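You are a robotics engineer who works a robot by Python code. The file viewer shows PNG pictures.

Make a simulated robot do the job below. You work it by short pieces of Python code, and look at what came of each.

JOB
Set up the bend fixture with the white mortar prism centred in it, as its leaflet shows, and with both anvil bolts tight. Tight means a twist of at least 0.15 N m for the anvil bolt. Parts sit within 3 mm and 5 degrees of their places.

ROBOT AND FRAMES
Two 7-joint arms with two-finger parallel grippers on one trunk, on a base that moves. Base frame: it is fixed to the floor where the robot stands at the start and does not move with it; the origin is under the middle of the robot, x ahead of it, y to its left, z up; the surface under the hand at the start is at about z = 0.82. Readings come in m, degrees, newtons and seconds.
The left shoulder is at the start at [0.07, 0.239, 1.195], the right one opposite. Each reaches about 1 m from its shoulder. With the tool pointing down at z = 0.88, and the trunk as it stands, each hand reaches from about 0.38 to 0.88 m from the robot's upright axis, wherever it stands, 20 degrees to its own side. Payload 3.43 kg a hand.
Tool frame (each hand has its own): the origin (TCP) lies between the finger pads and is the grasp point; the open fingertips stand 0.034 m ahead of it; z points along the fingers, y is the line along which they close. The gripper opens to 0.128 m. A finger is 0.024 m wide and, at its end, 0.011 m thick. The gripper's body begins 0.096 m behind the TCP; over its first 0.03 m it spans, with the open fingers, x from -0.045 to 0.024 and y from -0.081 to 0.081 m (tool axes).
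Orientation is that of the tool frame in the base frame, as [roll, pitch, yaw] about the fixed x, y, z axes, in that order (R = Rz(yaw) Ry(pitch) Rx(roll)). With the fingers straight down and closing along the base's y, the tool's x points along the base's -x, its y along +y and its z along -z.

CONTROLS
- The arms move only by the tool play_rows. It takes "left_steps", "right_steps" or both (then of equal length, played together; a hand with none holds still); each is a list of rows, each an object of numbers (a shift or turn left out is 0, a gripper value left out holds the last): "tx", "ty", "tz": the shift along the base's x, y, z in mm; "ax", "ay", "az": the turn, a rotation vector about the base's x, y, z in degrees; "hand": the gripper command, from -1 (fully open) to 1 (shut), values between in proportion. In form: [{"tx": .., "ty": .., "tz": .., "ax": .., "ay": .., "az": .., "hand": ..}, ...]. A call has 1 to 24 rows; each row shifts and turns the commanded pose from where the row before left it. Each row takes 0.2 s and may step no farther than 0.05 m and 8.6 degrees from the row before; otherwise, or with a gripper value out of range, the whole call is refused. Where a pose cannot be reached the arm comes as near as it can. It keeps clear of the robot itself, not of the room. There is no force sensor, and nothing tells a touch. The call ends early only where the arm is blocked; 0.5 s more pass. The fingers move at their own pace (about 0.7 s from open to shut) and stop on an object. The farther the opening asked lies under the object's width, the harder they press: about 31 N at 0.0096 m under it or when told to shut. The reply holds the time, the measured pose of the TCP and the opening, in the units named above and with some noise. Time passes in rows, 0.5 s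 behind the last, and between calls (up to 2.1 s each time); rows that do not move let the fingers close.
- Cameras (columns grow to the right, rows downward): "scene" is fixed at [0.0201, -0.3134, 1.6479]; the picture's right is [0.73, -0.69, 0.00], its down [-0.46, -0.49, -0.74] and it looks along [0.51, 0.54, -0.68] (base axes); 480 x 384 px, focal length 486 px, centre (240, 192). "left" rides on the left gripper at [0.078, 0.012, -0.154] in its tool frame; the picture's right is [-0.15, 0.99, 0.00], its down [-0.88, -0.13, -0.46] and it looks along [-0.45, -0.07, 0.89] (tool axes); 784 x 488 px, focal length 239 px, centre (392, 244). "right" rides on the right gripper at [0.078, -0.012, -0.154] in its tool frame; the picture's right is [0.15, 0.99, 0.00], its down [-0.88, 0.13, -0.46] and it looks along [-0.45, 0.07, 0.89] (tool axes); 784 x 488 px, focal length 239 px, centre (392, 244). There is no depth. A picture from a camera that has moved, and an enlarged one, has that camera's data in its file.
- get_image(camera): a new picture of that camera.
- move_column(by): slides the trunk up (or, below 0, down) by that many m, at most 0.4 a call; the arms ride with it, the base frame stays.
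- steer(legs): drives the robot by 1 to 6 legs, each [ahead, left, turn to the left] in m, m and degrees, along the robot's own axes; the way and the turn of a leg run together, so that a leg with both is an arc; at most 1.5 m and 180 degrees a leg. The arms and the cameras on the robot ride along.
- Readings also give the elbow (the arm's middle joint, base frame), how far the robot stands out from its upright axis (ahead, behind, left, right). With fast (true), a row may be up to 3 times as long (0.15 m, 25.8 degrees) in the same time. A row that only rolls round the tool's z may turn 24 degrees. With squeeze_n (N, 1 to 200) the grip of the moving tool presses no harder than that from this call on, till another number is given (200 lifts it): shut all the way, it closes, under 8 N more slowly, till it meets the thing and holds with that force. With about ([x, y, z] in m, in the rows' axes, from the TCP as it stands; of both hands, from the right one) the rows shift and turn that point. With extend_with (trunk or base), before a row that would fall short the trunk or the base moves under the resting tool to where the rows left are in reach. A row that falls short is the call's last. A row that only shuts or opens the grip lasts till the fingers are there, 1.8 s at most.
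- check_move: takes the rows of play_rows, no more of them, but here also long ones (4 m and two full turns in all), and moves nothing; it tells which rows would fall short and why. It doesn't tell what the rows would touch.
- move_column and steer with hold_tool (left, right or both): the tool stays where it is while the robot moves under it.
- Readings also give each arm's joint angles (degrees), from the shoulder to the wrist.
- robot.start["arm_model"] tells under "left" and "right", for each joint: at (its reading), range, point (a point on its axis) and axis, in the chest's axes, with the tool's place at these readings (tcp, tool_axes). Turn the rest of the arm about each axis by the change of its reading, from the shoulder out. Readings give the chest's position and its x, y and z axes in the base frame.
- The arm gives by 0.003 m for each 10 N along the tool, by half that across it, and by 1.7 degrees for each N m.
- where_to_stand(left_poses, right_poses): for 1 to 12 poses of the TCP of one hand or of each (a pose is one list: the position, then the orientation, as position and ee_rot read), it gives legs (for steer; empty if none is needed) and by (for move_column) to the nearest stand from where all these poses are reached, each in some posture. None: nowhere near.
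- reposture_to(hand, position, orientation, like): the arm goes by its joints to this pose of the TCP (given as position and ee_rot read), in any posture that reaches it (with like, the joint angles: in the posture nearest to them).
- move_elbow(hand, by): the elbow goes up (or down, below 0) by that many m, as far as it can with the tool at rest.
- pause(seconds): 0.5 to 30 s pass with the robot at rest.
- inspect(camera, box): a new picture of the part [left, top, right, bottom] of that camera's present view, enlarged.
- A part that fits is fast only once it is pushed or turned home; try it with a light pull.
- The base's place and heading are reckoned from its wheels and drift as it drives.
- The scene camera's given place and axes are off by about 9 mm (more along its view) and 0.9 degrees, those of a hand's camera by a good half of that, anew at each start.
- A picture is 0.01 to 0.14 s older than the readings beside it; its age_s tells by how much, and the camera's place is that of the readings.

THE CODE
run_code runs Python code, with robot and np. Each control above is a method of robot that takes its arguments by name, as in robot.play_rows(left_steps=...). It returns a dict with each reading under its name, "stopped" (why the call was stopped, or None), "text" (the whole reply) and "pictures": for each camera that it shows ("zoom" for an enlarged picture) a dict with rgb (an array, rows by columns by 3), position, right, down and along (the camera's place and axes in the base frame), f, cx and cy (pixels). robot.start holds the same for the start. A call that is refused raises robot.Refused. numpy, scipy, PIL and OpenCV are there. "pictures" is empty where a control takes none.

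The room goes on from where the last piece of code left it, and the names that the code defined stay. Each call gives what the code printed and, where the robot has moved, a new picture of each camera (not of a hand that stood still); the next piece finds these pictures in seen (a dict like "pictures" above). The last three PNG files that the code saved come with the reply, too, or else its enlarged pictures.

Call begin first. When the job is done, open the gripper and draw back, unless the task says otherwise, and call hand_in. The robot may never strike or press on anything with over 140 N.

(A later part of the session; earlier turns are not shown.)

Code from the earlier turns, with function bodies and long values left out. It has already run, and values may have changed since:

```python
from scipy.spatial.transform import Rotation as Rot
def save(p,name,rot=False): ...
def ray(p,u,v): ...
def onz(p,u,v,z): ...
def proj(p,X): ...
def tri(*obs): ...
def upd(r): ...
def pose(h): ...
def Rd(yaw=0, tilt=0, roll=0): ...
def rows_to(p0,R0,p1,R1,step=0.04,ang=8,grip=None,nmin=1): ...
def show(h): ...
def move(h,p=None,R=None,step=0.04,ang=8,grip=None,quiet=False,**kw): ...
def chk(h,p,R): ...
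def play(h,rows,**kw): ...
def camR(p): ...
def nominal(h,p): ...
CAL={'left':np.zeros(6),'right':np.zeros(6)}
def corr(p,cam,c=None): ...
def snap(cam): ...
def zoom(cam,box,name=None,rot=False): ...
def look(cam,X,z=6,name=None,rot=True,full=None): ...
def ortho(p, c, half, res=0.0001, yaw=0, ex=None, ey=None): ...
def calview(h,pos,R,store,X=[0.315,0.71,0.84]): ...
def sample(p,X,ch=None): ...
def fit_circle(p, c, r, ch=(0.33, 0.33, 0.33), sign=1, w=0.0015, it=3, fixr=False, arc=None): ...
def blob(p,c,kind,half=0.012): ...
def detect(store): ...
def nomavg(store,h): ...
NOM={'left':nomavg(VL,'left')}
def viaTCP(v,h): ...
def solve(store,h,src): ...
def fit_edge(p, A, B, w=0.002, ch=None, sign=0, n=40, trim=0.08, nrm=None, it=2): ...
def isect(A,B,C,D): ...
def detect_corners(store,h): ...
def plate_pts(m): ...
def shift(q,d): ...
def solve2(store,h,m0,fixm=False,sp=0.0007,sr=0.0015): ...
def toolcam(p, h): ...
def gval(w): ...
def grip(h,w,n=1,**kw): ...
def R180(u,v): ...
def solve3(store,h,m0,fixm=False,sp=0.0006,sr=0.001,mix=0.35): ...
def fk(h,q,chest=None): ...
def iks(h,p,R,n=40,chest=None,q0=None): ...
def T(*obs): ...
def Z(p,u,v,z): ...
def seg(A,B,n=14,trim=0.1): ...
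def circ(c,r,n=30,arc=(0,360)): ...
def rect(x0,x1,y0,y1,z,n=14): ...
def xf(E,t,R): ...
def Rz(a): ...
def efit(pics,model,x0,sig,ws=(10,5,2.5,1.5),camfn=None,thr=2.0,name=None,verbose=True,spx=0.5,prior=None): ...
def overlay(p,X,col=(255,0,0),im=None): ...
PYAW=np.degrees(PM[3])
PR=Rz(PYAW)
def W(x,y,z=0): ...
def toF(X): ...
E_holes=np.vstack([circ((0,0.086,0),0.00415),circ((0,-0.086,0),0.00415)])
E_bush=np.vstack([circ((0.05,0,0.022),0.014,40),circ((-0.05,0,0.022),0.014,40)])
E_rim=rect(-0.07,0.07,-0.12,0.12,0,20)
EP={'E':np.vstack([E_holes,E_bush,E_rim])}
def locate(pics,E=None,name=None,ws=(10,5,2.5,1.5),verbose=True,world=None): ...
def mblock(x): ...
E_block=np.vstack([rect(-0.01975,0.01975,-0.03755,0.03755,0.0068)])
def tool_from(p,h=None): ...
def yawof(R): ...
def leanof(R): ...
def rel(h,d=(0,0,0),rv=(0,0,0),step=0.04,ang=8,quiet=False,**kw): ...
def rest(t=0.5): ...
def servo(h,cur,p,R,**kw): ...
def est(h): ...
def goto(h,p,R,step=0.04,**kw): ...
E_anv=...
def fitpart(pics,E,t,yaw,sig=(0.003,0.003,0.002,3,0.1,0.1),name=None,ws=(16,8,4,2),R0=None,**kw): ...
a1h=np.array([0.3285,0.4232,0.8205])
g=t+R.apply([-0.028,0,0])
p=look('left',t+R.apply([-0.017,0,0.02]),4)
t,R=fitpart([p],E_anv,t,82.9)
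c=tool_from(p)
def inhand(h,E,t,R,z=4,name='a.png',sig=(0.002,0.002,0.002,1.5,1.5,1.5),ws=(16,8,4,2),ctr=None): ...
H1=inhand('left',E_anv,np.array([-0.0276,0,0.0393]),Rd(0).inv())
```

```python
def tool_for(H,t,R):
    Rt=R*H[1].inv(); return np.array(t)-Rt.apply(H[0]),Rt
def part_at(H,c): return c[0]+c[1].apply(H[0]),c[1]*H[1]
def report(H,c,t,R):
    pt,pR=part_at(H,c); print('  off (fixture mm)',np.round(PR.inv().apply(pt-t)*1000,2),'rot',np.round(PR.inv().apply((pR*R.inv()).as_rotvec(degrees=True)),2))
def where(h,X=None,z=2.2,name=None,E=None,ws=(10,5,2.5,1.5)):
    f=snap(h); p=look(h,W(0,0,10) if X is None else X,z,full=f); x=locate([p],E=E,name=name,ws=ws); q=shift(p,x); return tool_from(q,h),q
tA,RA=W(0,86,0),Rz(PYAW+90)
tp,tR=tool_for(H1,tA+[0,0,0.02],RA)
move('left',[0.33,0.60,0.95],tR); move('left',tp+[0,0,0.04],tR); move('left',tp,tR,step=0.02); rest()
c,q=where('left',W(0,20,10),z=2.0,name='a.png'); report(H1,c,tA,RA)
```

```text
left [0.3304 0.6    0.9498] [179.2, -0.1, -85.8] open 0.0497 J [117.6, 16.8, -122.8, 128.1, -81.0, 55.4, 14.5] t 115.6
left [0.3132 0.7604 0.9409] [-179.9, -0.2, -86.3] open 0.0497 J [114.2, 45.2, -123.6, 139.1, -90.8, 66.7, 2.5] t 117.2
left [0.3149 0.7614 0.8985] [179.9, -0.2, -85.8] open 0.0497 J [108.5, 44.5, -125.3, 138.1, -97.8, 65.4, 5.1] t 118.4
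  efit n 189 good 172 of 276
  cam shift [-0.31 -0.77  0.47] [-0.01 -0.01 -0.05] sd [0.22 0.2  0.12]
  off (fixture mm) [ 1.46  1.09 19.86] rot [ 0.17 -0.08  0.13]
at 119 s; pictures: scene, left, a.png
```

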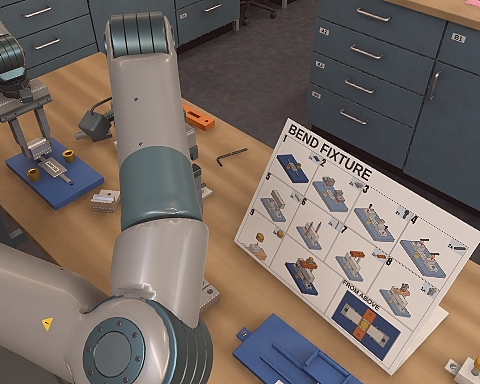

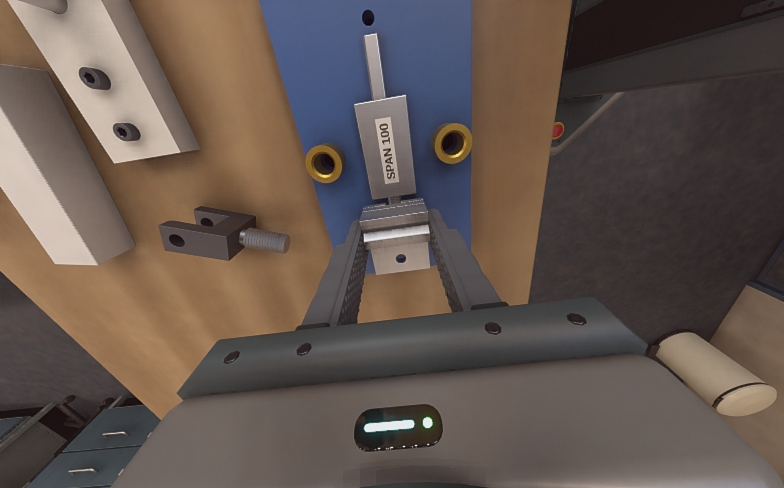

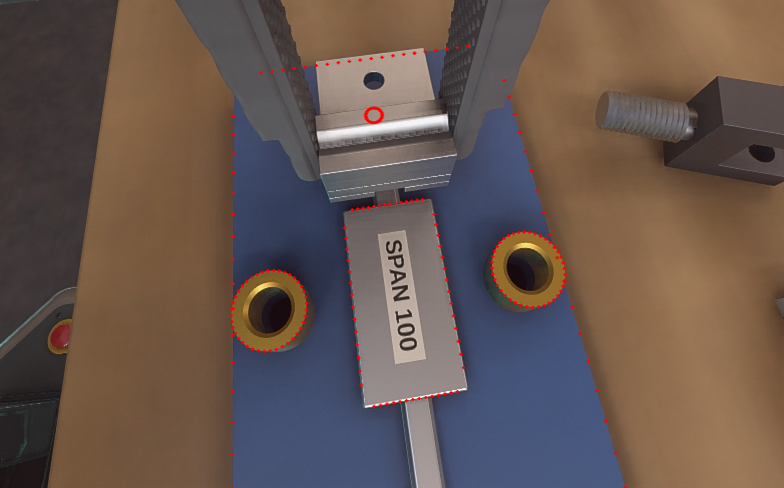

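```python
def approach(h,H,t,R,c,X,z=2.0,E=None,name=None,step=0.008):
    tp,tR=tool_for(H,t,R); d=tp-c[0]; servo(h,c,tp,tR,step=step,quiet=True); rest()
    c2,q=where(h,X,z,name,E=E); print('  asked',np.round(PR.inv().apply(d)*1000,2),'got',np.round(PR.inv().apply(c2[0]-c[0])*1000,2)); return c2,q
H1=inhand('left',E_anv,*H1,name='b.png',ws=(6,3,2))
c,q=approach('left',H1,W(0,87,10),RA,c,W(0,20,10)); report(H1,c,tA,RA)
c,q=approach('left',H1,W(0,87,7),RA,c,W(0,20,10),name='a.png'); report(H1,c,tA,RA)
look('left',W(0,42,10),6,'c.png')
```

```text
efit n 116 good 93 of 116
  part [-0.0285 -0.      0.0395] ypr [179.94   0.26 179.85] sd [0.14 0.05 0.19] [0.08 0.15 0.09]
  efit n 189 good 168 of 276
  cam shift [ 0.44 -0.53  0.31] [0.05 0.01 0.03] sd [0.21 0.17 0.11]
  asked [-1.52  0.08 -9.81] got [-1.34 -1.3  -9.14]
  off (fixture mm) [-0.08 -0.54 10.55] rot [-0.24  0.27  0.14]
  efit n 195 good 176 of 276
  cam shift [-0.57  0.29  0.53] [0.04 0.   0.02] sd [0.21 0.17 0.11]
  asked [-0.18  1.37 -3.66] got [-0.77  0.85 -3.92]
  off (fixture mm) [-0.35  0.35  6.66] rot [-0.19 -0.18 -0.23]
at 122 s; pictures: scene, left, b.png, a.png, c.png
```

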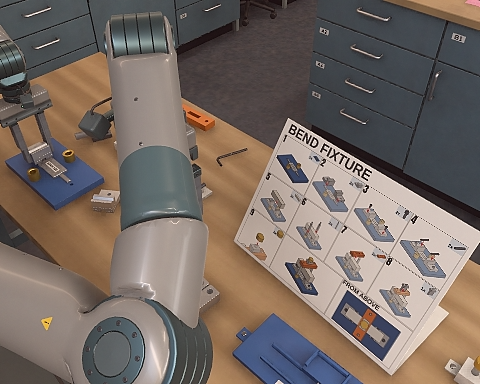

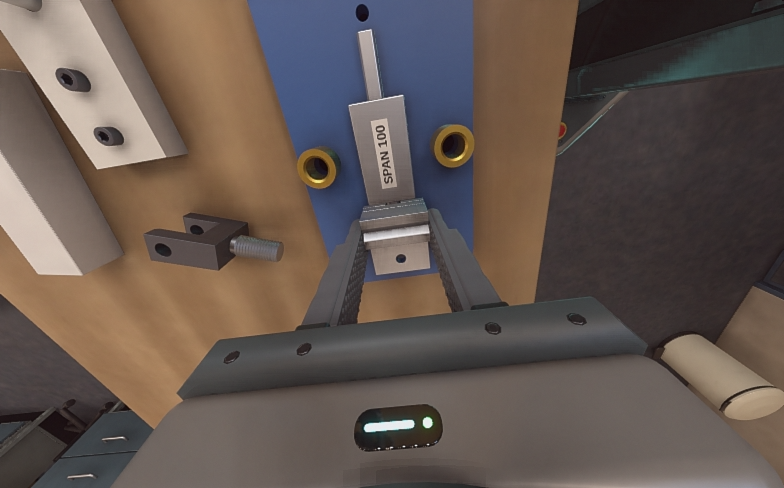

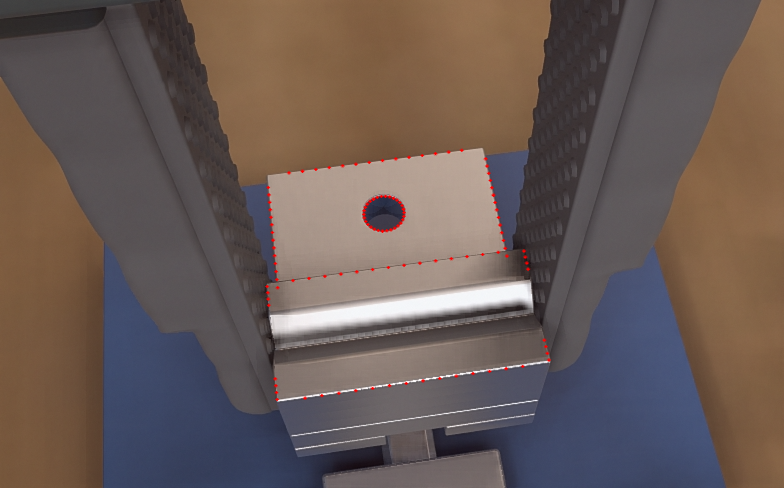

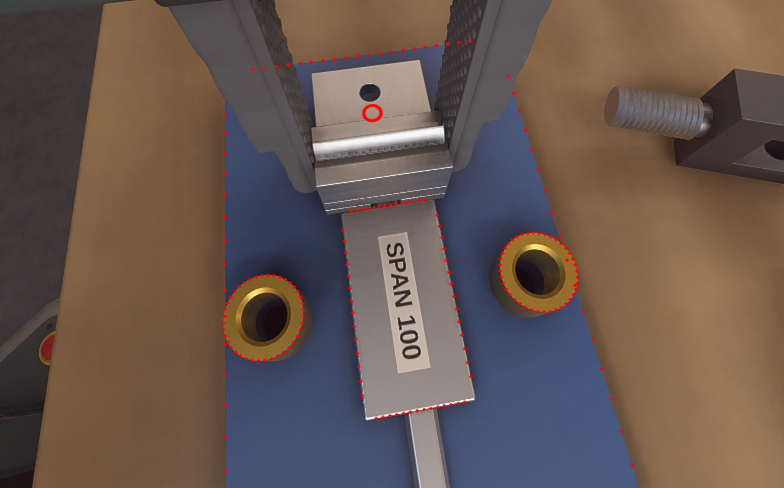

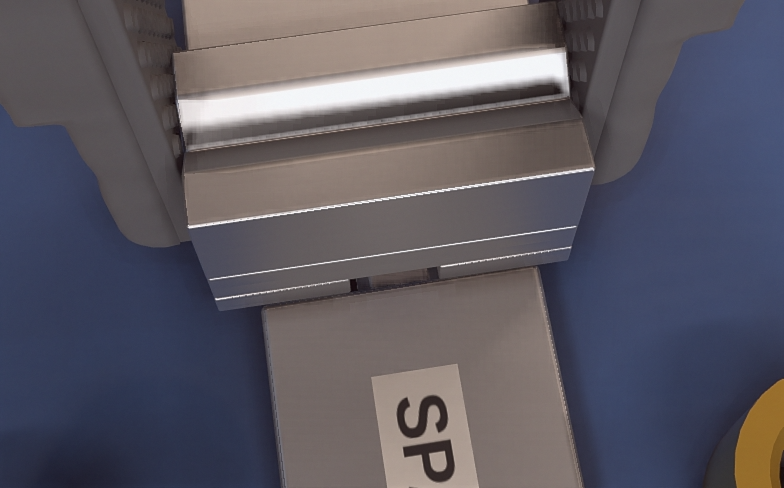

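```python
c,q=approach('left',H1,W(0,86.6,2.5),RA,c,W(0,20,10),step=0.003); report(H1,c,tA,RA)
c,q=approach('left',H1,W(0,86.0,-0.5),RA,c,W(0,20,10),step=0.003); report(H1,c,tA,RA)
H1b=inhand('left',E_anv,*H1,name='b.png',ws=(6,3,2)); report(H1b,c,tA,RA)
look('left',W(0,42,10),6,'c.png')
```

```text
efit n 197 good 170 of 276
  cam shift [-1.21 -1.17 -0.39] [ 0. -0.  0.] sd [0.21 0.17 0.11]
  asked [ 0.59  0.13 -4.25] got [ 0.12  0.03 -0.07]
  off (fixture mm) [-0.53  0.27  6.52] rot [-0.33  0.04  0.06]
  efit n 186 good 168 of 276
  cam shift [-1.07 -0.86  0.98] [0.05 0.   0.08] sd [0.2  0.17 0.1 ]
  asked [ 0.47 -0.51 -7.18] got [ 0.64  0.91 -2.79]
  off (fixture mm) [0.25 1.4  3.88] rot [-0.02 -0.11 -0.  ]
  efit n 88 good 67 of 116
  part [-0.0272  0.      0.042 ] ypr [-179.89   -4.43  179.72] sd [0.14 0.06 0.21] [0.12 0.22 0.24]
  off (fixture mm) [0.22 0.13 1.45] rot [-4.71 -0.23 -0.16]
at 124 s; pictures: scene, b.png, c.png
```

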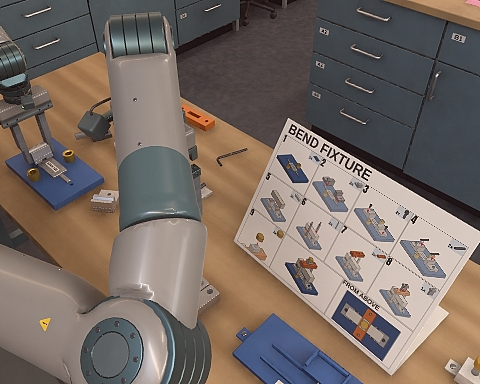

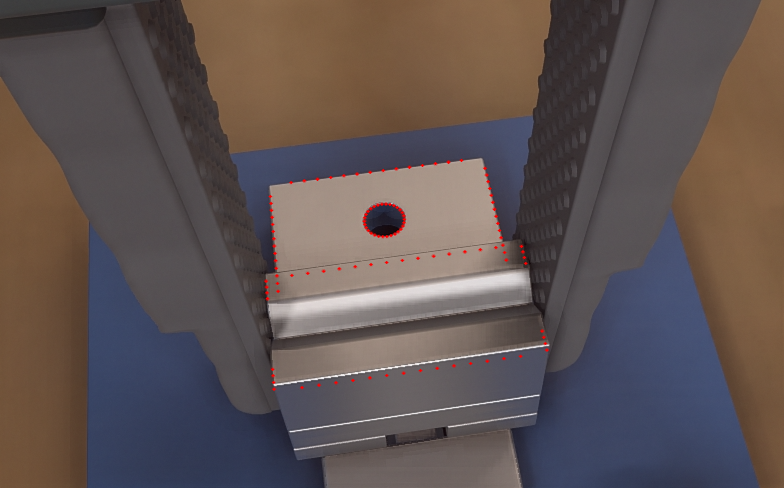

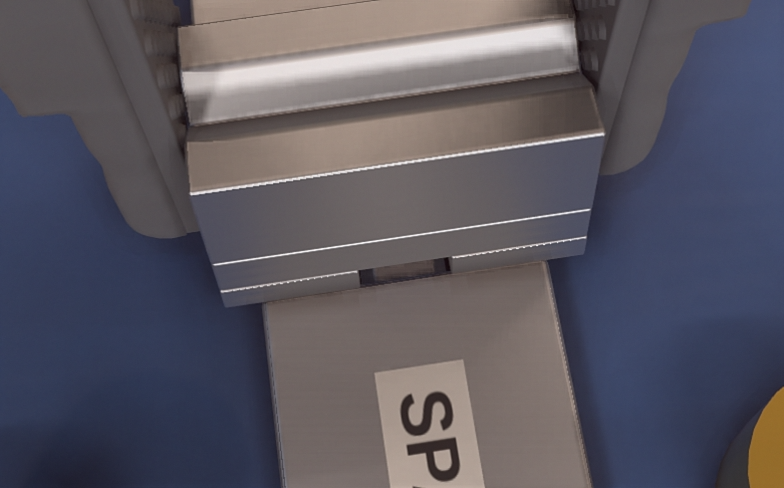

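```python
rel('left',PR.apply([0,0,0.014]),step=0.005); rel('left',PR.apply([0,0.003,0])); rest()
c,q=where('left',W(0,20,10),z=2.0)
H1=inhand('left',E_anv,*H1b,name='b.png',ws=(16,8,4,2),sig=(0.003,0.002,0.003,1.5,1.5,5)); report(H1,c,tA,RA)
```

```text
left [0.3142 0.7603 0.8893] [179.8, 0.0, -85.9] open 0.0499 J [105.6, 44.8, -124.0, 137.8, -99.7, 66.6, 5.4] t 125.7
left [0.3154 0.7626 0.8879] [179.8, 0.0, -86.0] open 0.0499 J [105.6, 45.2, -124.0, 137.7, -99.7, 66.6, 5.0] t 126.5
  efit n 198 good 175 of 276
  cam shift [-0.72 -1.55  0.64] [ 0.04  0.02 -0.01] sd [0.21 0.17 0.1 ]
  efit n 115 good 91 of 116
  part [-0.0269  0.      0.0417] ypr [179.92  -5.84 179.82] sd [0.13 0.05 0.18] [0.08 0.14 0.08]
  off (fixture mm) [1.59 2.09 7.39] rot [-5.72 -0.02  0.09]
at 127 s; pictures: scene, left, b.png
```

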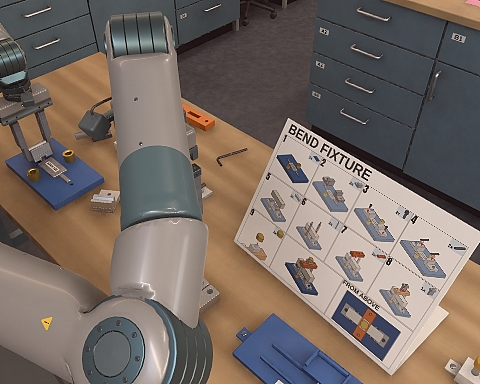

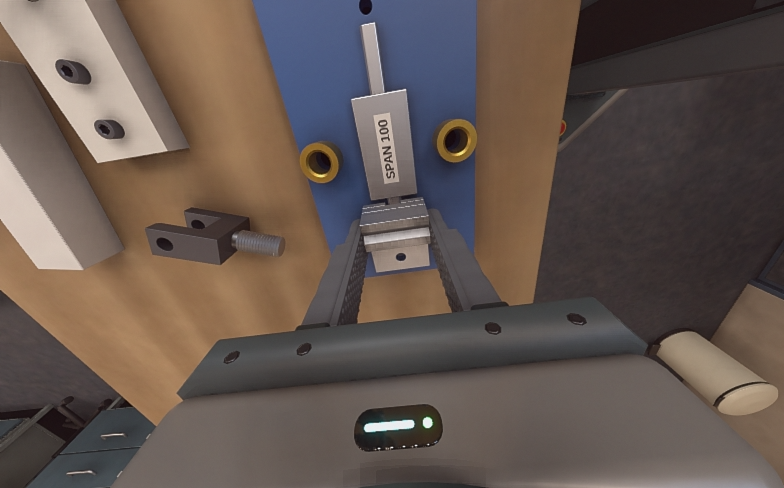

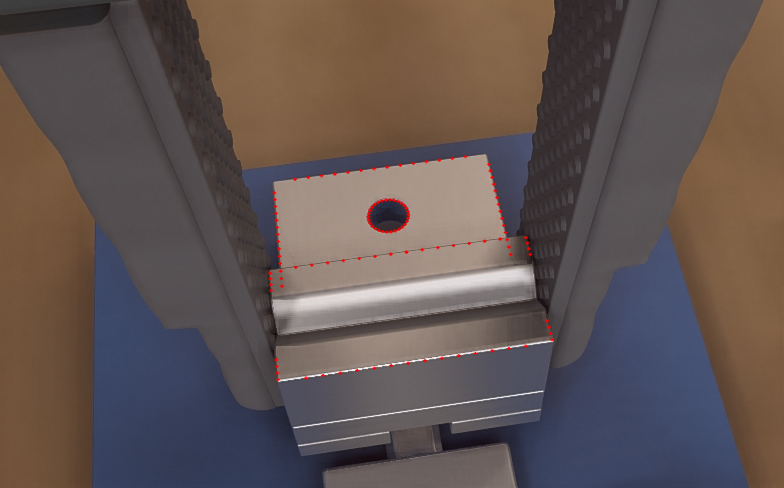

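```python
c,q=approach('left',H1,W(0,88.5,10),RA,c,W(0,20,10),step=0.003); report(H1,c,tA,RA)
c,q=approach('left',H1,W(0,88.5,3.5),RA,c,W(0,20,10),step=0.003); report(H1,c,tA,RA)
H1=inhand('left',E_anv,*H1,name='b.png',ws=(8,4,2)); report(H1,c,tA,RA)
```

```text
efit n 192 good 170 of 276
  cam shift [-0.37 -0.74  1.11] [ 0.05 -0.04  0.01] sd [0.2  0.16 0.11]
  asked [-1.63 -3.6  -0.29] got [-3.26 -3.88 -0.44]
  off (fixture mm) [-1.68  2.15  9.79] rot [-0.11 -0.03  0.12]
  efit n 199 good 164 of 276
  cam shift [-1.69 -0.74 -0.23] [0.02 0.01 0.  ] sd [0.19 0.15 0.11]
  asked [ 1.64  0.28 -6.35] got [ 2.04  0.57 -7.36]
  off (fixture mm) [0.4  2.75 2.45] rot [-0.06 -0.05  0.06]
  efit n 116 good 88 of 116
  part [-0.0268  0.      0.0416] ypr [179.9   -5.89 179.82] sd [0.12 0.05 0.17] [0.08 0.14 0.08]
  off (fixture mm) [0.39 2.7  2.51] rot [-0.11 -0.05  0.09]
at 130 s; pictures: scene, left, b.png
```

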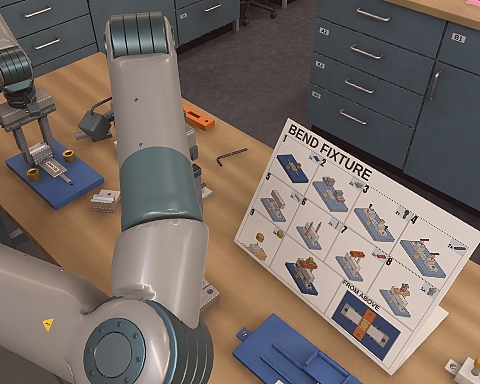

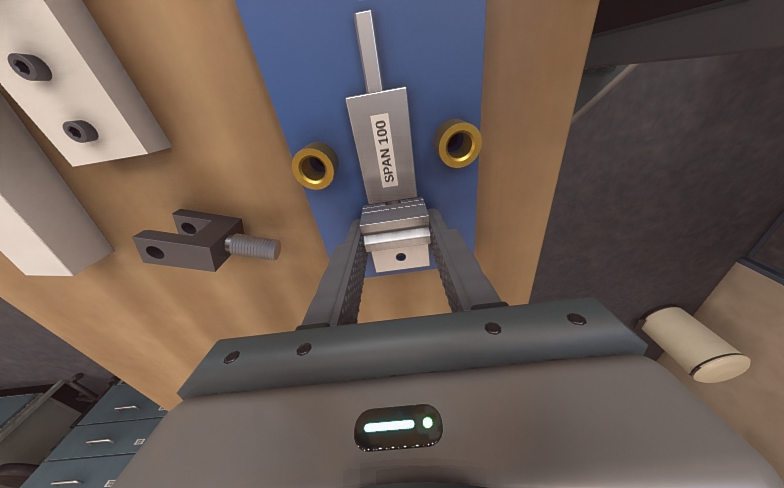

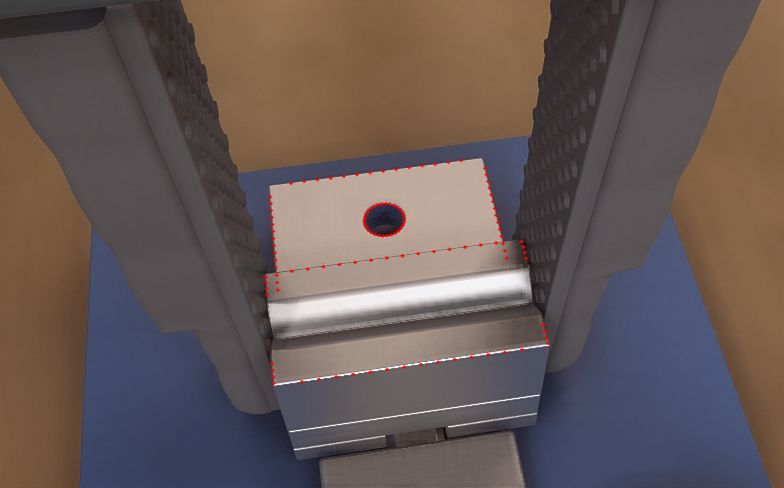

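```python
c,q=approach('left',H1,W(0,88,-0.5),RA,c,W(0,20,10),step=0.002); report(H1,c,tA,RA)
rel('left',PR.apply([0,-0.003,0]),step=0.0015); rest(); c,q=where('left',W(0,20,10),z=2.0)
H1=inhand('left',E_anv,*H1,name='b.png',ws=(8,4,2)); report(H1,c,tA,RA)
look('left',W(0,42,10),6,'c.png')
```

```text
efit n 187 good 160 of 276
  cam shift [-0.43 -1.37  1.7 ] [ 0.04 -0.03  0.05] sd [0.19 0.15 0.1 ]
  asked [-0.4  -0.77 -3.08] got [-0.24 -1.09 -2.26]
  off (fixture mm) [0.28 1.95 0.53] rot [ 0.4   0.06 -0.32]
left [0.3135 0.7574 0.8792] [179.8, 6.6, -86.0] open 0.0499 J [105.2, 38.6, -124.9, 136.6, -99.1, 70.6, 9.8] t 132.0
  efit n 186 good 167 of 276
  cam shift [-0.42 -1.08  1.66] [ 0.01 -0.02 -0.01] sd [0.19 0.14 0.11]
  efit n 116 good 79 of 116
  part [-0.0267  0.      0.0414] ypr [179.91  -5.99 179.89] sd [0.13 0.05 0.18] [0.09 0.15 0.08]
  off (fixture mm) [0.28 0.8  1.  ] rot [ 0.71  0.09 -0.08]
at 132 s; pictures: scene, b.png, c.png
```

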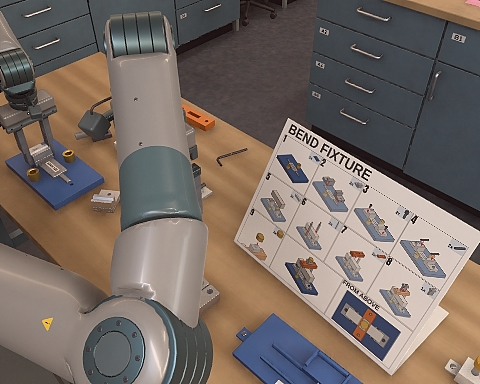

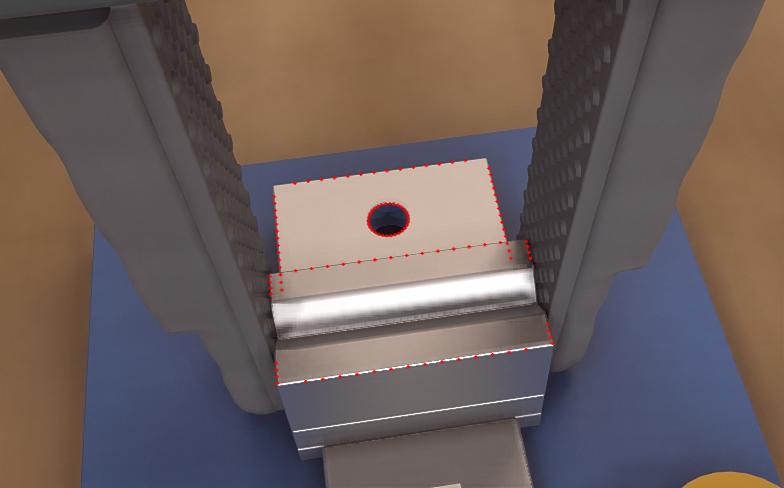

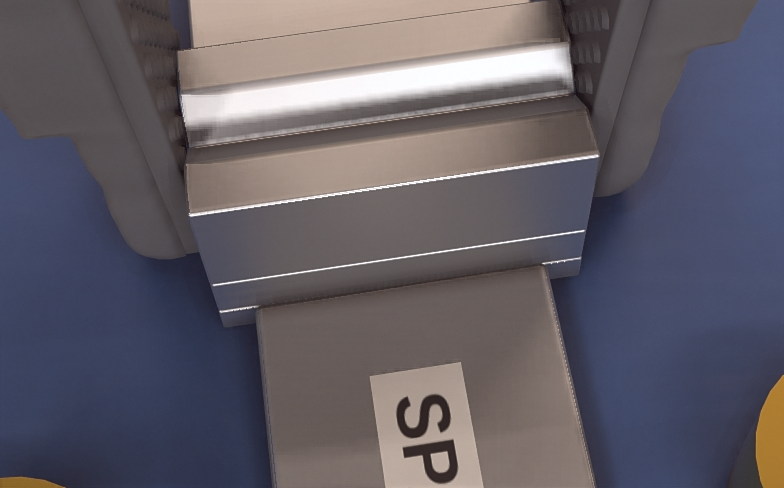

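```python
rel('left',PR.apply([0,0.001,0]),quiet=True)
grip('left',0.068,3); rel('left',[0,0,0.06],step=0.02)
# camera straight above the hole
def cam_above(h,X,dist,yaw,tilt=0):
    R=Rd(yaw,tilt); c=CAL[h]; tct=NOM[h][0]+NOM[h][1].apply(c[:3]); return np.array(X)+[0,0,dist]-R.apply(tct),R
tp,tR=cam_above('left',W(0,86,0),0.26,PYAW+90); goto('left',tp,tR)
f=snap('left'); p1=look('left',W(0,86,10),6,'a.png',full=f); p2=look('left',W(0,50,10),2.2,full=f); x=locate([p2],name='b.png')
t,R=fitpart([shift(p1,x),shift(p2,x)],E_anv,tA,PYAW+90,ws=(8,4,2)); print(toF(t), toF(shift(p1,x)['position']))
```

```text
left [0.313  0.7574 0.9379] [-179.9, 6.2, -86.2] open 0.0678 J [112.5, 40.3, -122.0, 138.5, -90.4, 72.3, 6.9] t 134.9
left [0.3126 0.8697 0.9442] [180.0, 0.3, -85.7] open 0.0678 J [115.3, 65.1, -123.2, 137.7, -90.5, 75.9, -16.4] t 137.9
  efit n 100 good 79 of 276
  cam shift [-0.72 -0.89  0.69] [-0.02  0.01 -0.06] sd [0.3  0.3  0.16]
  efit n 207 good 158 of 232
  part [0.3115 0.7877 0.841 ] ypr [94.02 -0.19 -0.01] sd [0.03 0.04 0.16] [0.08 0.09 0.09]
[ 0.1914 85.712   1.3216] [ -0.7354  85.6193 260.1438]
at 138 s; pictures: scene, left, a.png, b.png
```

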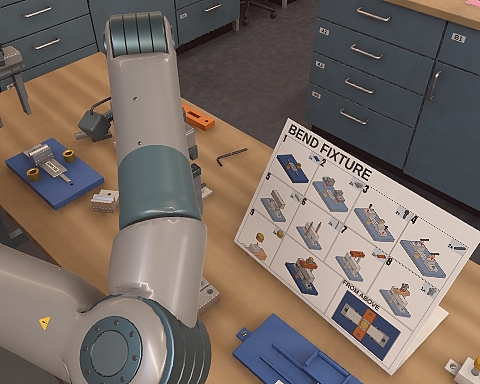

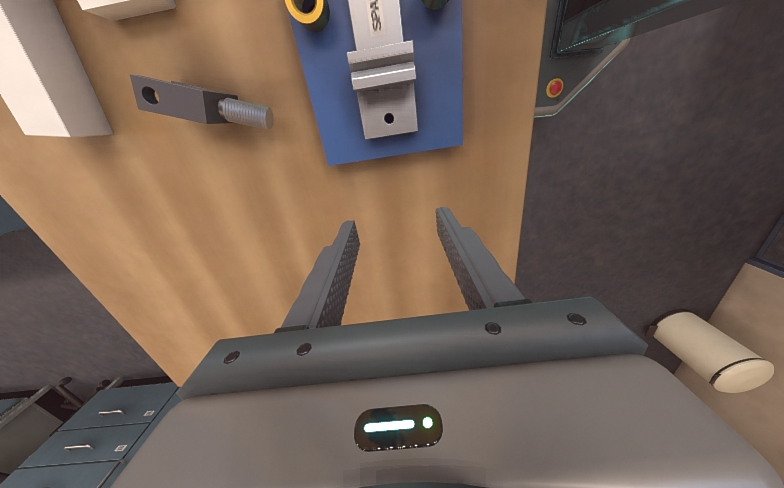

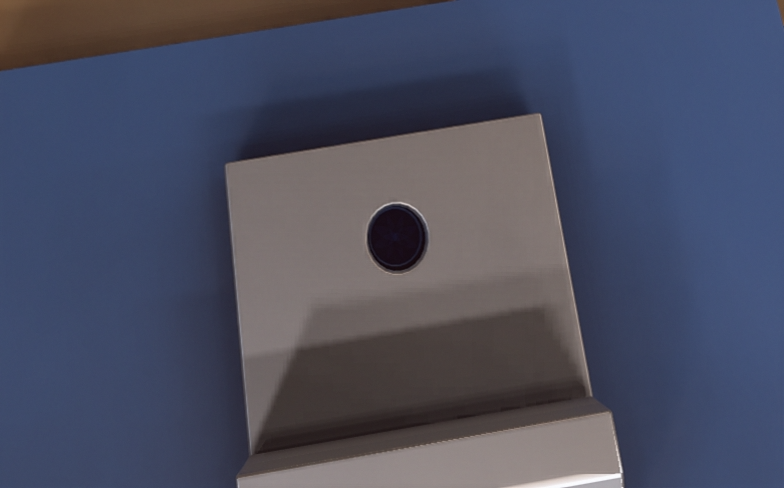

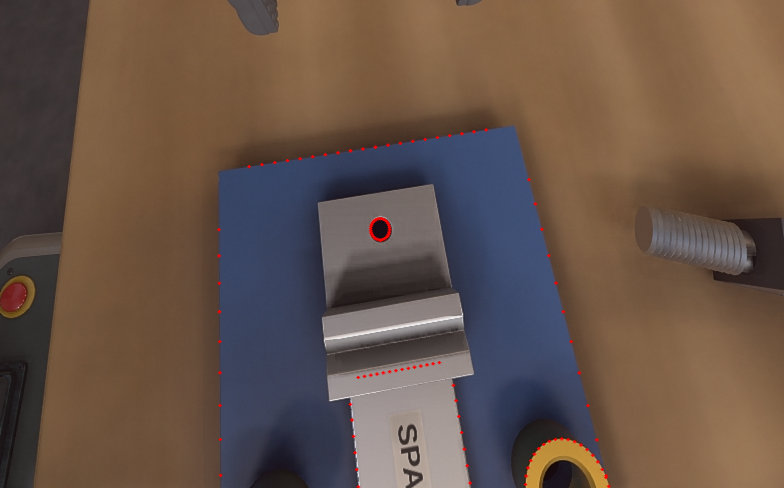

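```python
E_anv[:,2]+=0.001
a2h=np.array([0.3764,0.5311,0.82]); g=a2h+Rz(39.9).apply([-0.028,0,0])
move('left',[0.34,0.70,1.0],Rd(150)); move('left',[g[0],g[1],0.99],Rd(219.9)); grip('left',0.072)
goto('left',g+[0,0,0.034+0.045],Rd(219.9))
p=look('left',a2h+Rz(39.9).apply([-0.017,0,0.02]),4)
t,R=fitpart([p],E_anv,a2h,39.9,name='a.png'); c=tool_from(p); print(c[0],yawof(c[1]),leanof(c[1]))
```

```text
left [0.3379 0.7016 0.9986] [-179.6, 0.0, -30.3] open 0.0678 J [115.9, 37.2, -113.5, 133.0, -79.7, 71.3, 59.4] t 140.0
left [0.3559 0.5141 0.9921] [179.6, -0.4, 40.1] open 0.0678 J [116.4, 8.8, -113.0, 116.4, -73.4, 62.9, 138.2] t 142.3
left [0.3575 0.511  0.8987] [-179.8, 0.3, 39.5] open 0.0718 J [107.9, 5.8, -119.5, 115.1, -83.8, 57.8, 142.1] t 146.1
  efit n 116 good 93 of 116
  part [0.3764 0.5307 0.8172] ypr [39.69 -0.04 -0.02] sd [0.06 0.05 0.16] [0.09 0.1  0.1 ]
[0.3576 0.5133 0.8974] -140.31110868281317 [-0.37 -0.12]
at 146 s; pictures: scene, left, a.png
```

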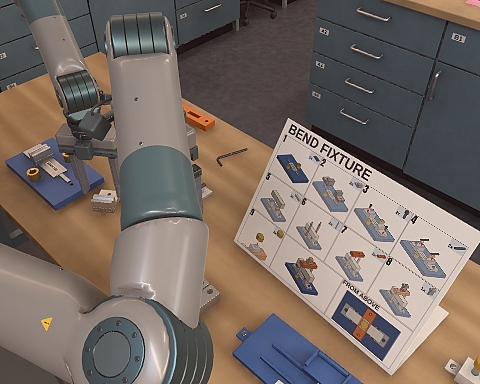

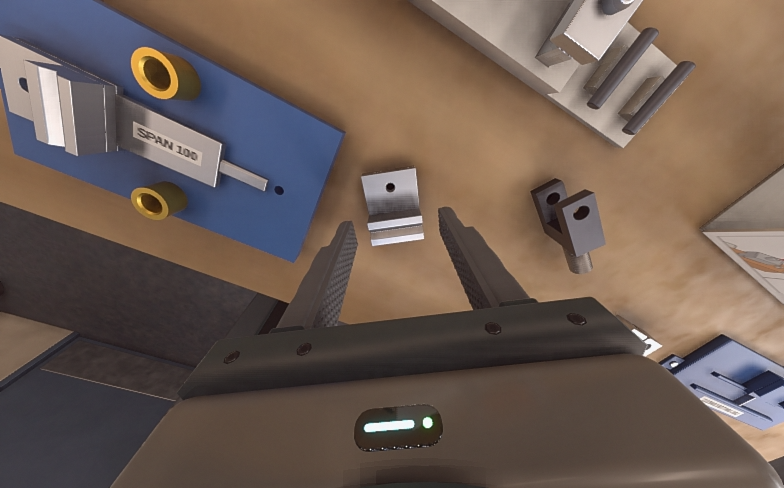

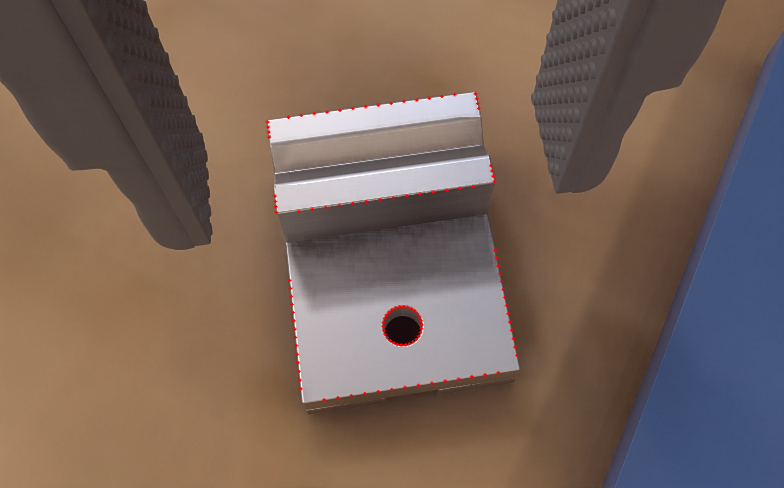

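```python
g=t+R.apply([-0.028,0,0]); g[2]=0.859
servo('left',c,g,Rd(219.7),step=0.015); rest()
p=look('left',t+R.apply([-0.017,0,0.02]),4); t,R=fitpart([p],E_anv,t,39.7); c=tool_from(p); it=c[1].inv().apply(t-c[0]); print(c[0],yawof(c[1]),leanof(c[1]), 'in tool',it*1000)
if abs(it[1])>0.001: rel('left',c[1].apply([0,it[1],0]))
grip('left',0.056,2); print(grip('left',0.0,4))
rel('left',[0,0,0.08],step=0.02); rest()
H2=inhand('left',E_anv,np.array([it[0],0,it[2]]),Rd(180).inv())
```

```text
left [0.3529 0.5106 0.8598] [179.9, -0.1, 39.6] open 0.0718 J [104.7, 3.9, -122.9, 114.5, -89.1, 55.2, 145.4] t 147.4
  efit n 116 good 84 of 116
  part [0.3741 0.5318 0.8182] ypr [39.5  -0.02 -0.03] sd [0.06 0.05 0.13] [0.08 0.1  0.1 ]
[0.3517 0.5133 0.8593] -140.43784039343086 [0.26 0.07] in tool [28.8344 -0.0219 41.1713]
0.0498
left [0.3528 0.5102 0.9396] [179.9, -0.2, 39.6] open 0.0498 J [112.1, 6.6, -116.6, 116.5, -79.4, 59.7, 141.1] t 151.3
  efit n 116 good 95 of 116
  part [0.0296 0.0001 0.0403] ypr [  -0.13    1.52 -179.98] sd [0.1  0.06 0.15] [0.13 0.28 0.23]
at 152 s; pictures: scene, left, a.png
```

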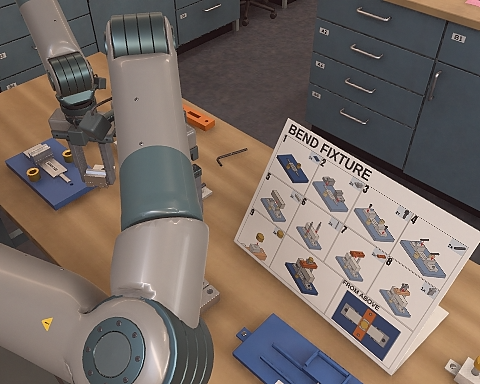

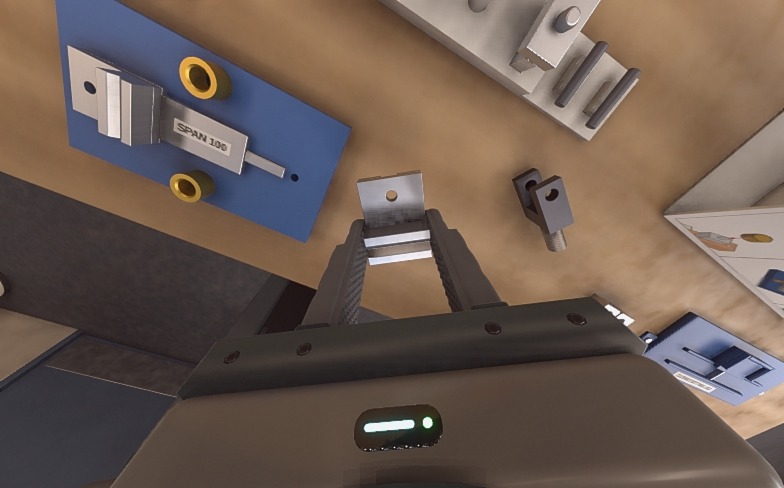

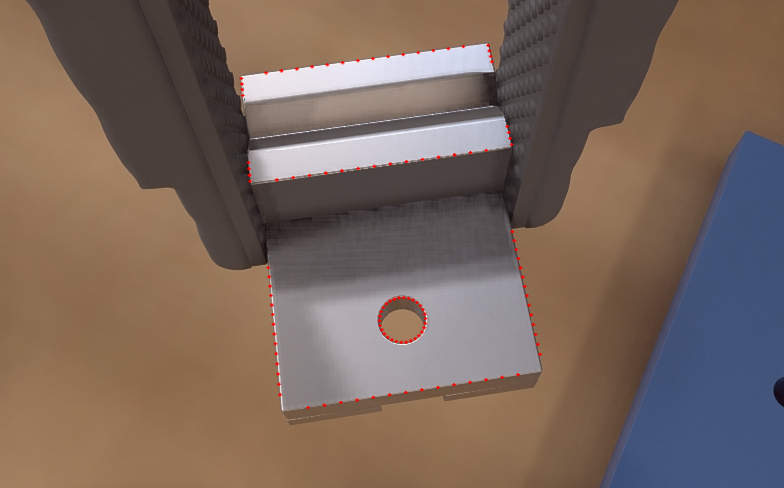

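```python
H2=inhand('left',E_anv,np.array([0.029,0,0.041]),Rd(180).inv(),sig=(0.002,0.002,0.002,0.5,0.1,0.1),ws=(8,4,2),name=None)
tB,RB=W(0,-86,0),Rz(PYAW-90)
tp,tR=tool_for(H2,W(0,-89,15),RB)
move('left',[0.34,0.56,0.95],Rd(150)); move('left',tp+[0,0,0.04],tR); move('left',tp,tR,step=0.02); rest()
c,q=where('left',W(0,-55,10),z=2.0,name='a.png'); report(H2,c,tB,RB)
```

```text
efit n 116 good 70 of 116
  part [0.029  0.0002 0.0412] ypr [ -0.07   0.02 180.  ] sd [0.06 0.04 0.13] [0.08 0.1  0.09]
left [0.3406 0.5611 0.9486] [-179.9, 0.3, -29.8] open 0.0498 J [110.4, 14.9, -113.6, 123.4, -82.3, 64.6, 72.6] t 154.2
left [0.3202 0.6441 0.9378] [179.8, 0.1, -86.2] open 0.0498 J [109.4, 26.6, -116.0, 133.1, -88.4, 66.1, 15.6] t 156.4
left [0.325  0.6422 0.8952] [-179.9, 0.0, -86.1] open 0.0498 J [105.0, 25.3, -118.8, 132.0, -94.9, 64.5, 18.0] t 157.4
  efit n 141 good 78 of 276
  cam shift [-0.59  1.11 -0.61] [-0.    0.03 -0.04] sd [0.28 0.22 0.24]
  off (fixture mm) [ 1.98 -2.59 13.07] rot [-0.12  0.04 -0.06]
at 158 s; pictures: scene, left, a.png
```

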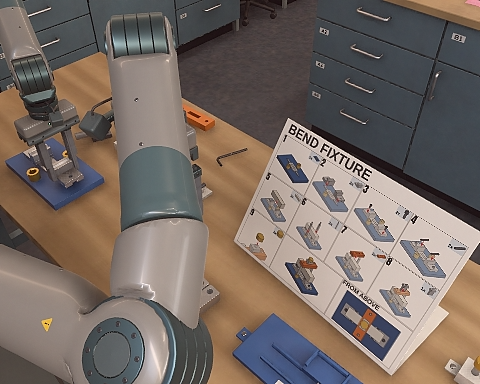

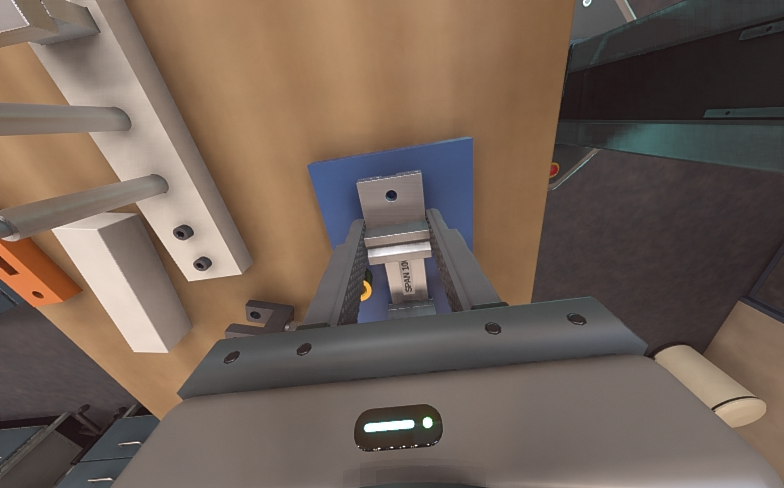

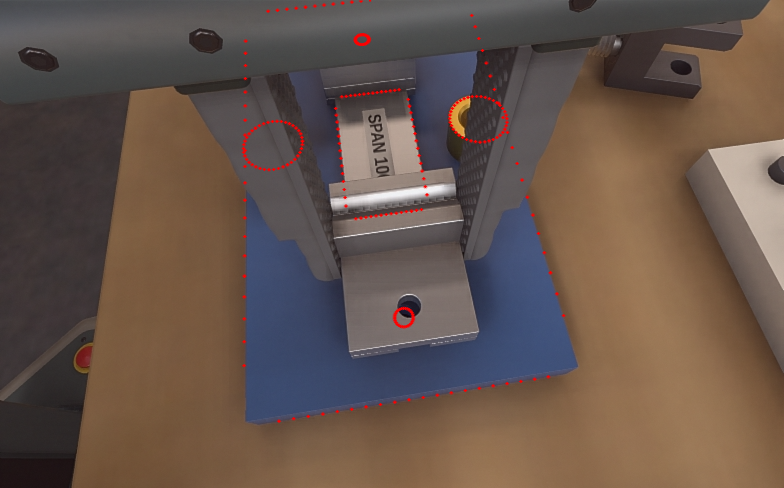

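```python
E_R=np.vstack([seg((0.07,-0.12,0),(0.07,-0.02,0),25),seg((-0.07,-0.12,0),(-0.07,-0.02,0),25),seg((-0.065,-0.12,0),(0.07,-0.12,0),20),seg((-0.065,-0.12,-0.02),(0.07,-0.12,-0.02),20),
 seg((0.01975,-0.005,0.0068),(0.01975,0.037,0.0068),16),seg((-0.01975,-0.005,0.0068),(-0.01975,0.037,0.0068),16),seg((-0.019,0.03755,0.0068),(0.019,0.03755,0.0068),12),circ((0.05,0,0.022),0.014,10,(130,230))])
def where(h,X=None,z=2.2,name=None,E=None,ws=(6,4,2.5,1.5)):
    f=snap(h); p=look(h,W(0,0,10) if X is None else X,z,full=f); x=locate([p],E=E,name=name,ws=ws); q=shift(p,x); return tool_from(q,h),q
c,q=where('left',W(0,-55,10),z=2.0,name='a.png',E=E_R); report(H2,c,tB,RB)
c,q=approach('left',H2,W(0,-89,8),RB,c,W(0,-55,10),E=E_R,step=0.003,name='b.png'); report(H2,c,tB,RB)
```

```text
efit n 142 good 132 of 144
  cam shift [-0.67 -1.2   1.01] [ 0.04  0.02 -0.02] sd [0.27 0.24 0.16]
  off (fixture mm) [ 1.77 -4.75 14.73] rot [-0.08  0.02 -0.05]
  efit n 143 good 139 of 144
  cam shift [-0.49 -0.93  0.39] [ 0.    0.01 -0.03] sd [0.27 0.22 0.15]
  asked [-1.81  1.69 -6.69] got [-1.66  1.2  -6.71]
  off (fixture mm) [ 0.14 -3.55  8.02] rot [-0.08 -0.01 -0.04]
at 159 s; pictures: scene, left, a.png, b.png
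```

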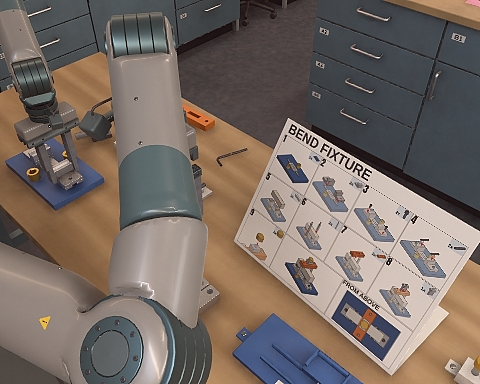

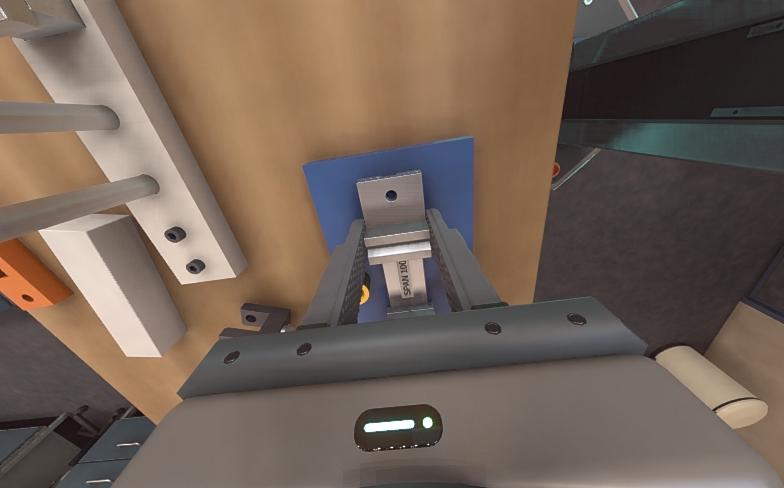

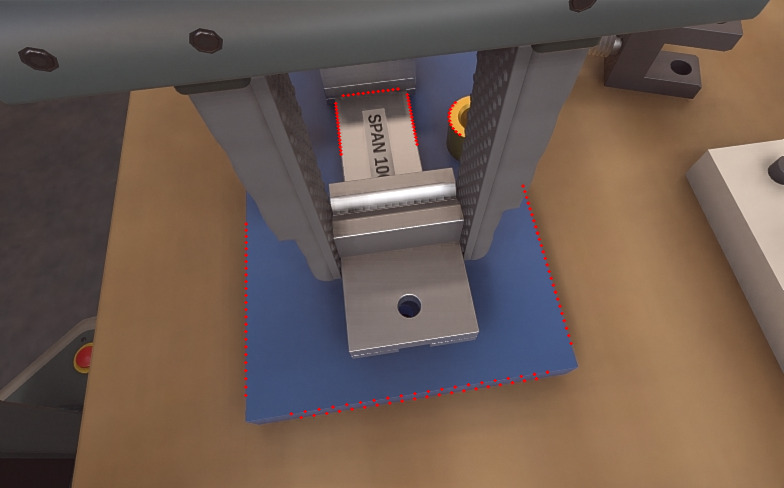

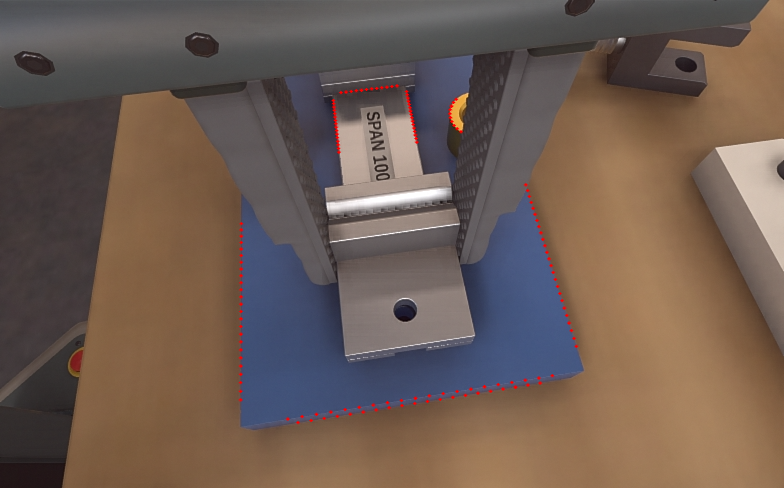

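```python
c,q=approach('left',H2,W(0,-89,3),RB,c,W(0,-55,10),E=E_R,step=0.003); report(H2,c,tB,RB)
z0=toF(part_at(H2,c)[0])[2]
if z0<4.5:
    c,q=approach('left',H2,W(0,-88.5,-0.5),RB,c,W(0,-55,10),E=E_R,step=0.002); report(H2,c,tB,RB)
H2b=inhand('left',E_anv,*H2,sig=(0.002,0.002,0.002,0.5,0.1,0.1),ws=(8,4,2),name='a.png'); report(H2b,c,tB,RB)
```

```text
efit n 114 good 107 of 144
  cam shift [0.07 0.24 0.74] [ 0.02 -0.01  0.02] sd [0.26 0.22 0.15]
  asked [-0.15  0.49 -4.98] got [-0.61  2.04 -5.52]
  off (fixture mm) [-0.31 -1.46  2.46] rot [-0.01 -0.2   0.03]
  efit n 144 good 141 of 144
  cam shift [-0.28 -0.57  0.27] [ 0.05 -0.01  0.04] sd [0.26 0.21 0.15]
  asked [ 0.46 -1.05 -2.96] got [ 0.22 -2.84 -2.1 ]
  off (fixture mm) [-0.31 -4.44  0.46] rot [-0.21  0.08 -0.02]
  efit n 116 good 88 of 116
  part [0.0292 0.0001 0.0407] ypr [  -0.1     0.03 -179.99] sd [0.06 0.03 0.14] [0.08 0.1  0.09]
  off (fixture mm) [-0.27 -4.69  0.96] rot [-0.22  0.07  0.01]
at 162 s; pictures: scene, left, a.png
```

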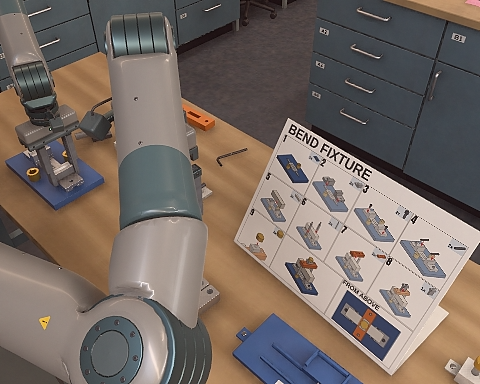

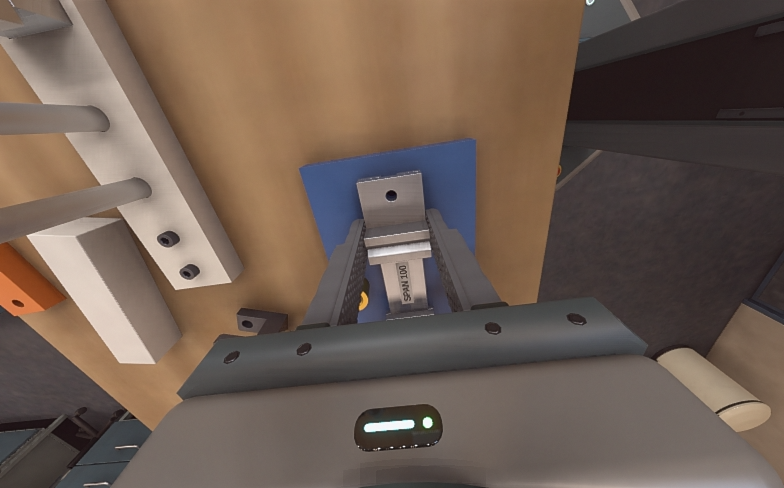

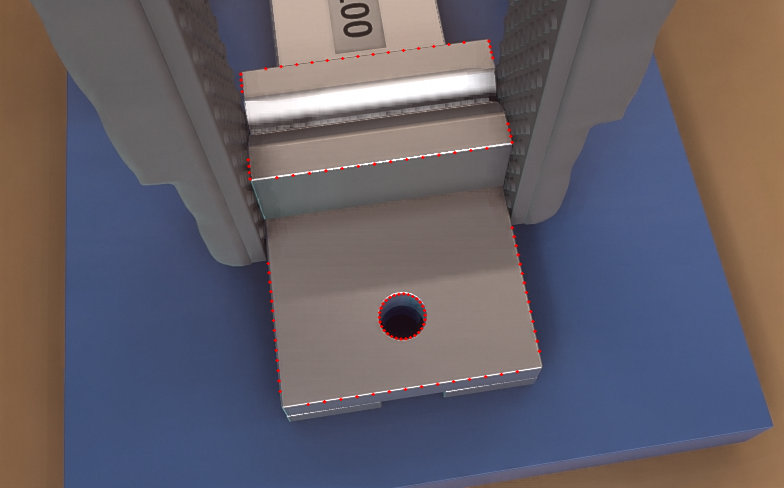

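```python
rel('left',PR.apply([0,0.005,0]),step=0.0015); rest(); c,q=where('left',W(0,-55,10),z=2.0,E=E_R,name='b.png')
H2b=inhand('left',E_anv,*H2b,sig=(0.002,0.002,0.002,0.5,0.1,0.1),ws=(8,4,2),name='a.png'); report(H2b,c,tB,RB)
```

```text
left [0.3205 0.6458 0.8801] [-179.8, -0.2, -86.0] open 0.0498 J [102.8, 25.7, -120.4, 132.3, -98.8, 64.0, 19.4] t 163.6
  efit n 143 good 140 of 144
  cam shift [-1.77 -0.95  0.85] [ 0.02  0.03 -0.03] sd [0.26 0.21 0.14]
  efit n 116 good 92 of 116
  part [0.0292 0.     0.0411] ypr [  -0.09    0.07 -180.  ] sd [0.06 0.03 0.13] [0.08 0.1  0.09]
  off (fixture mm) [-0.17  0.2   0.62] rot [-0.26 -0.17  0.06]
at 164 s; pictures: scene, left, b.png, a.png
```

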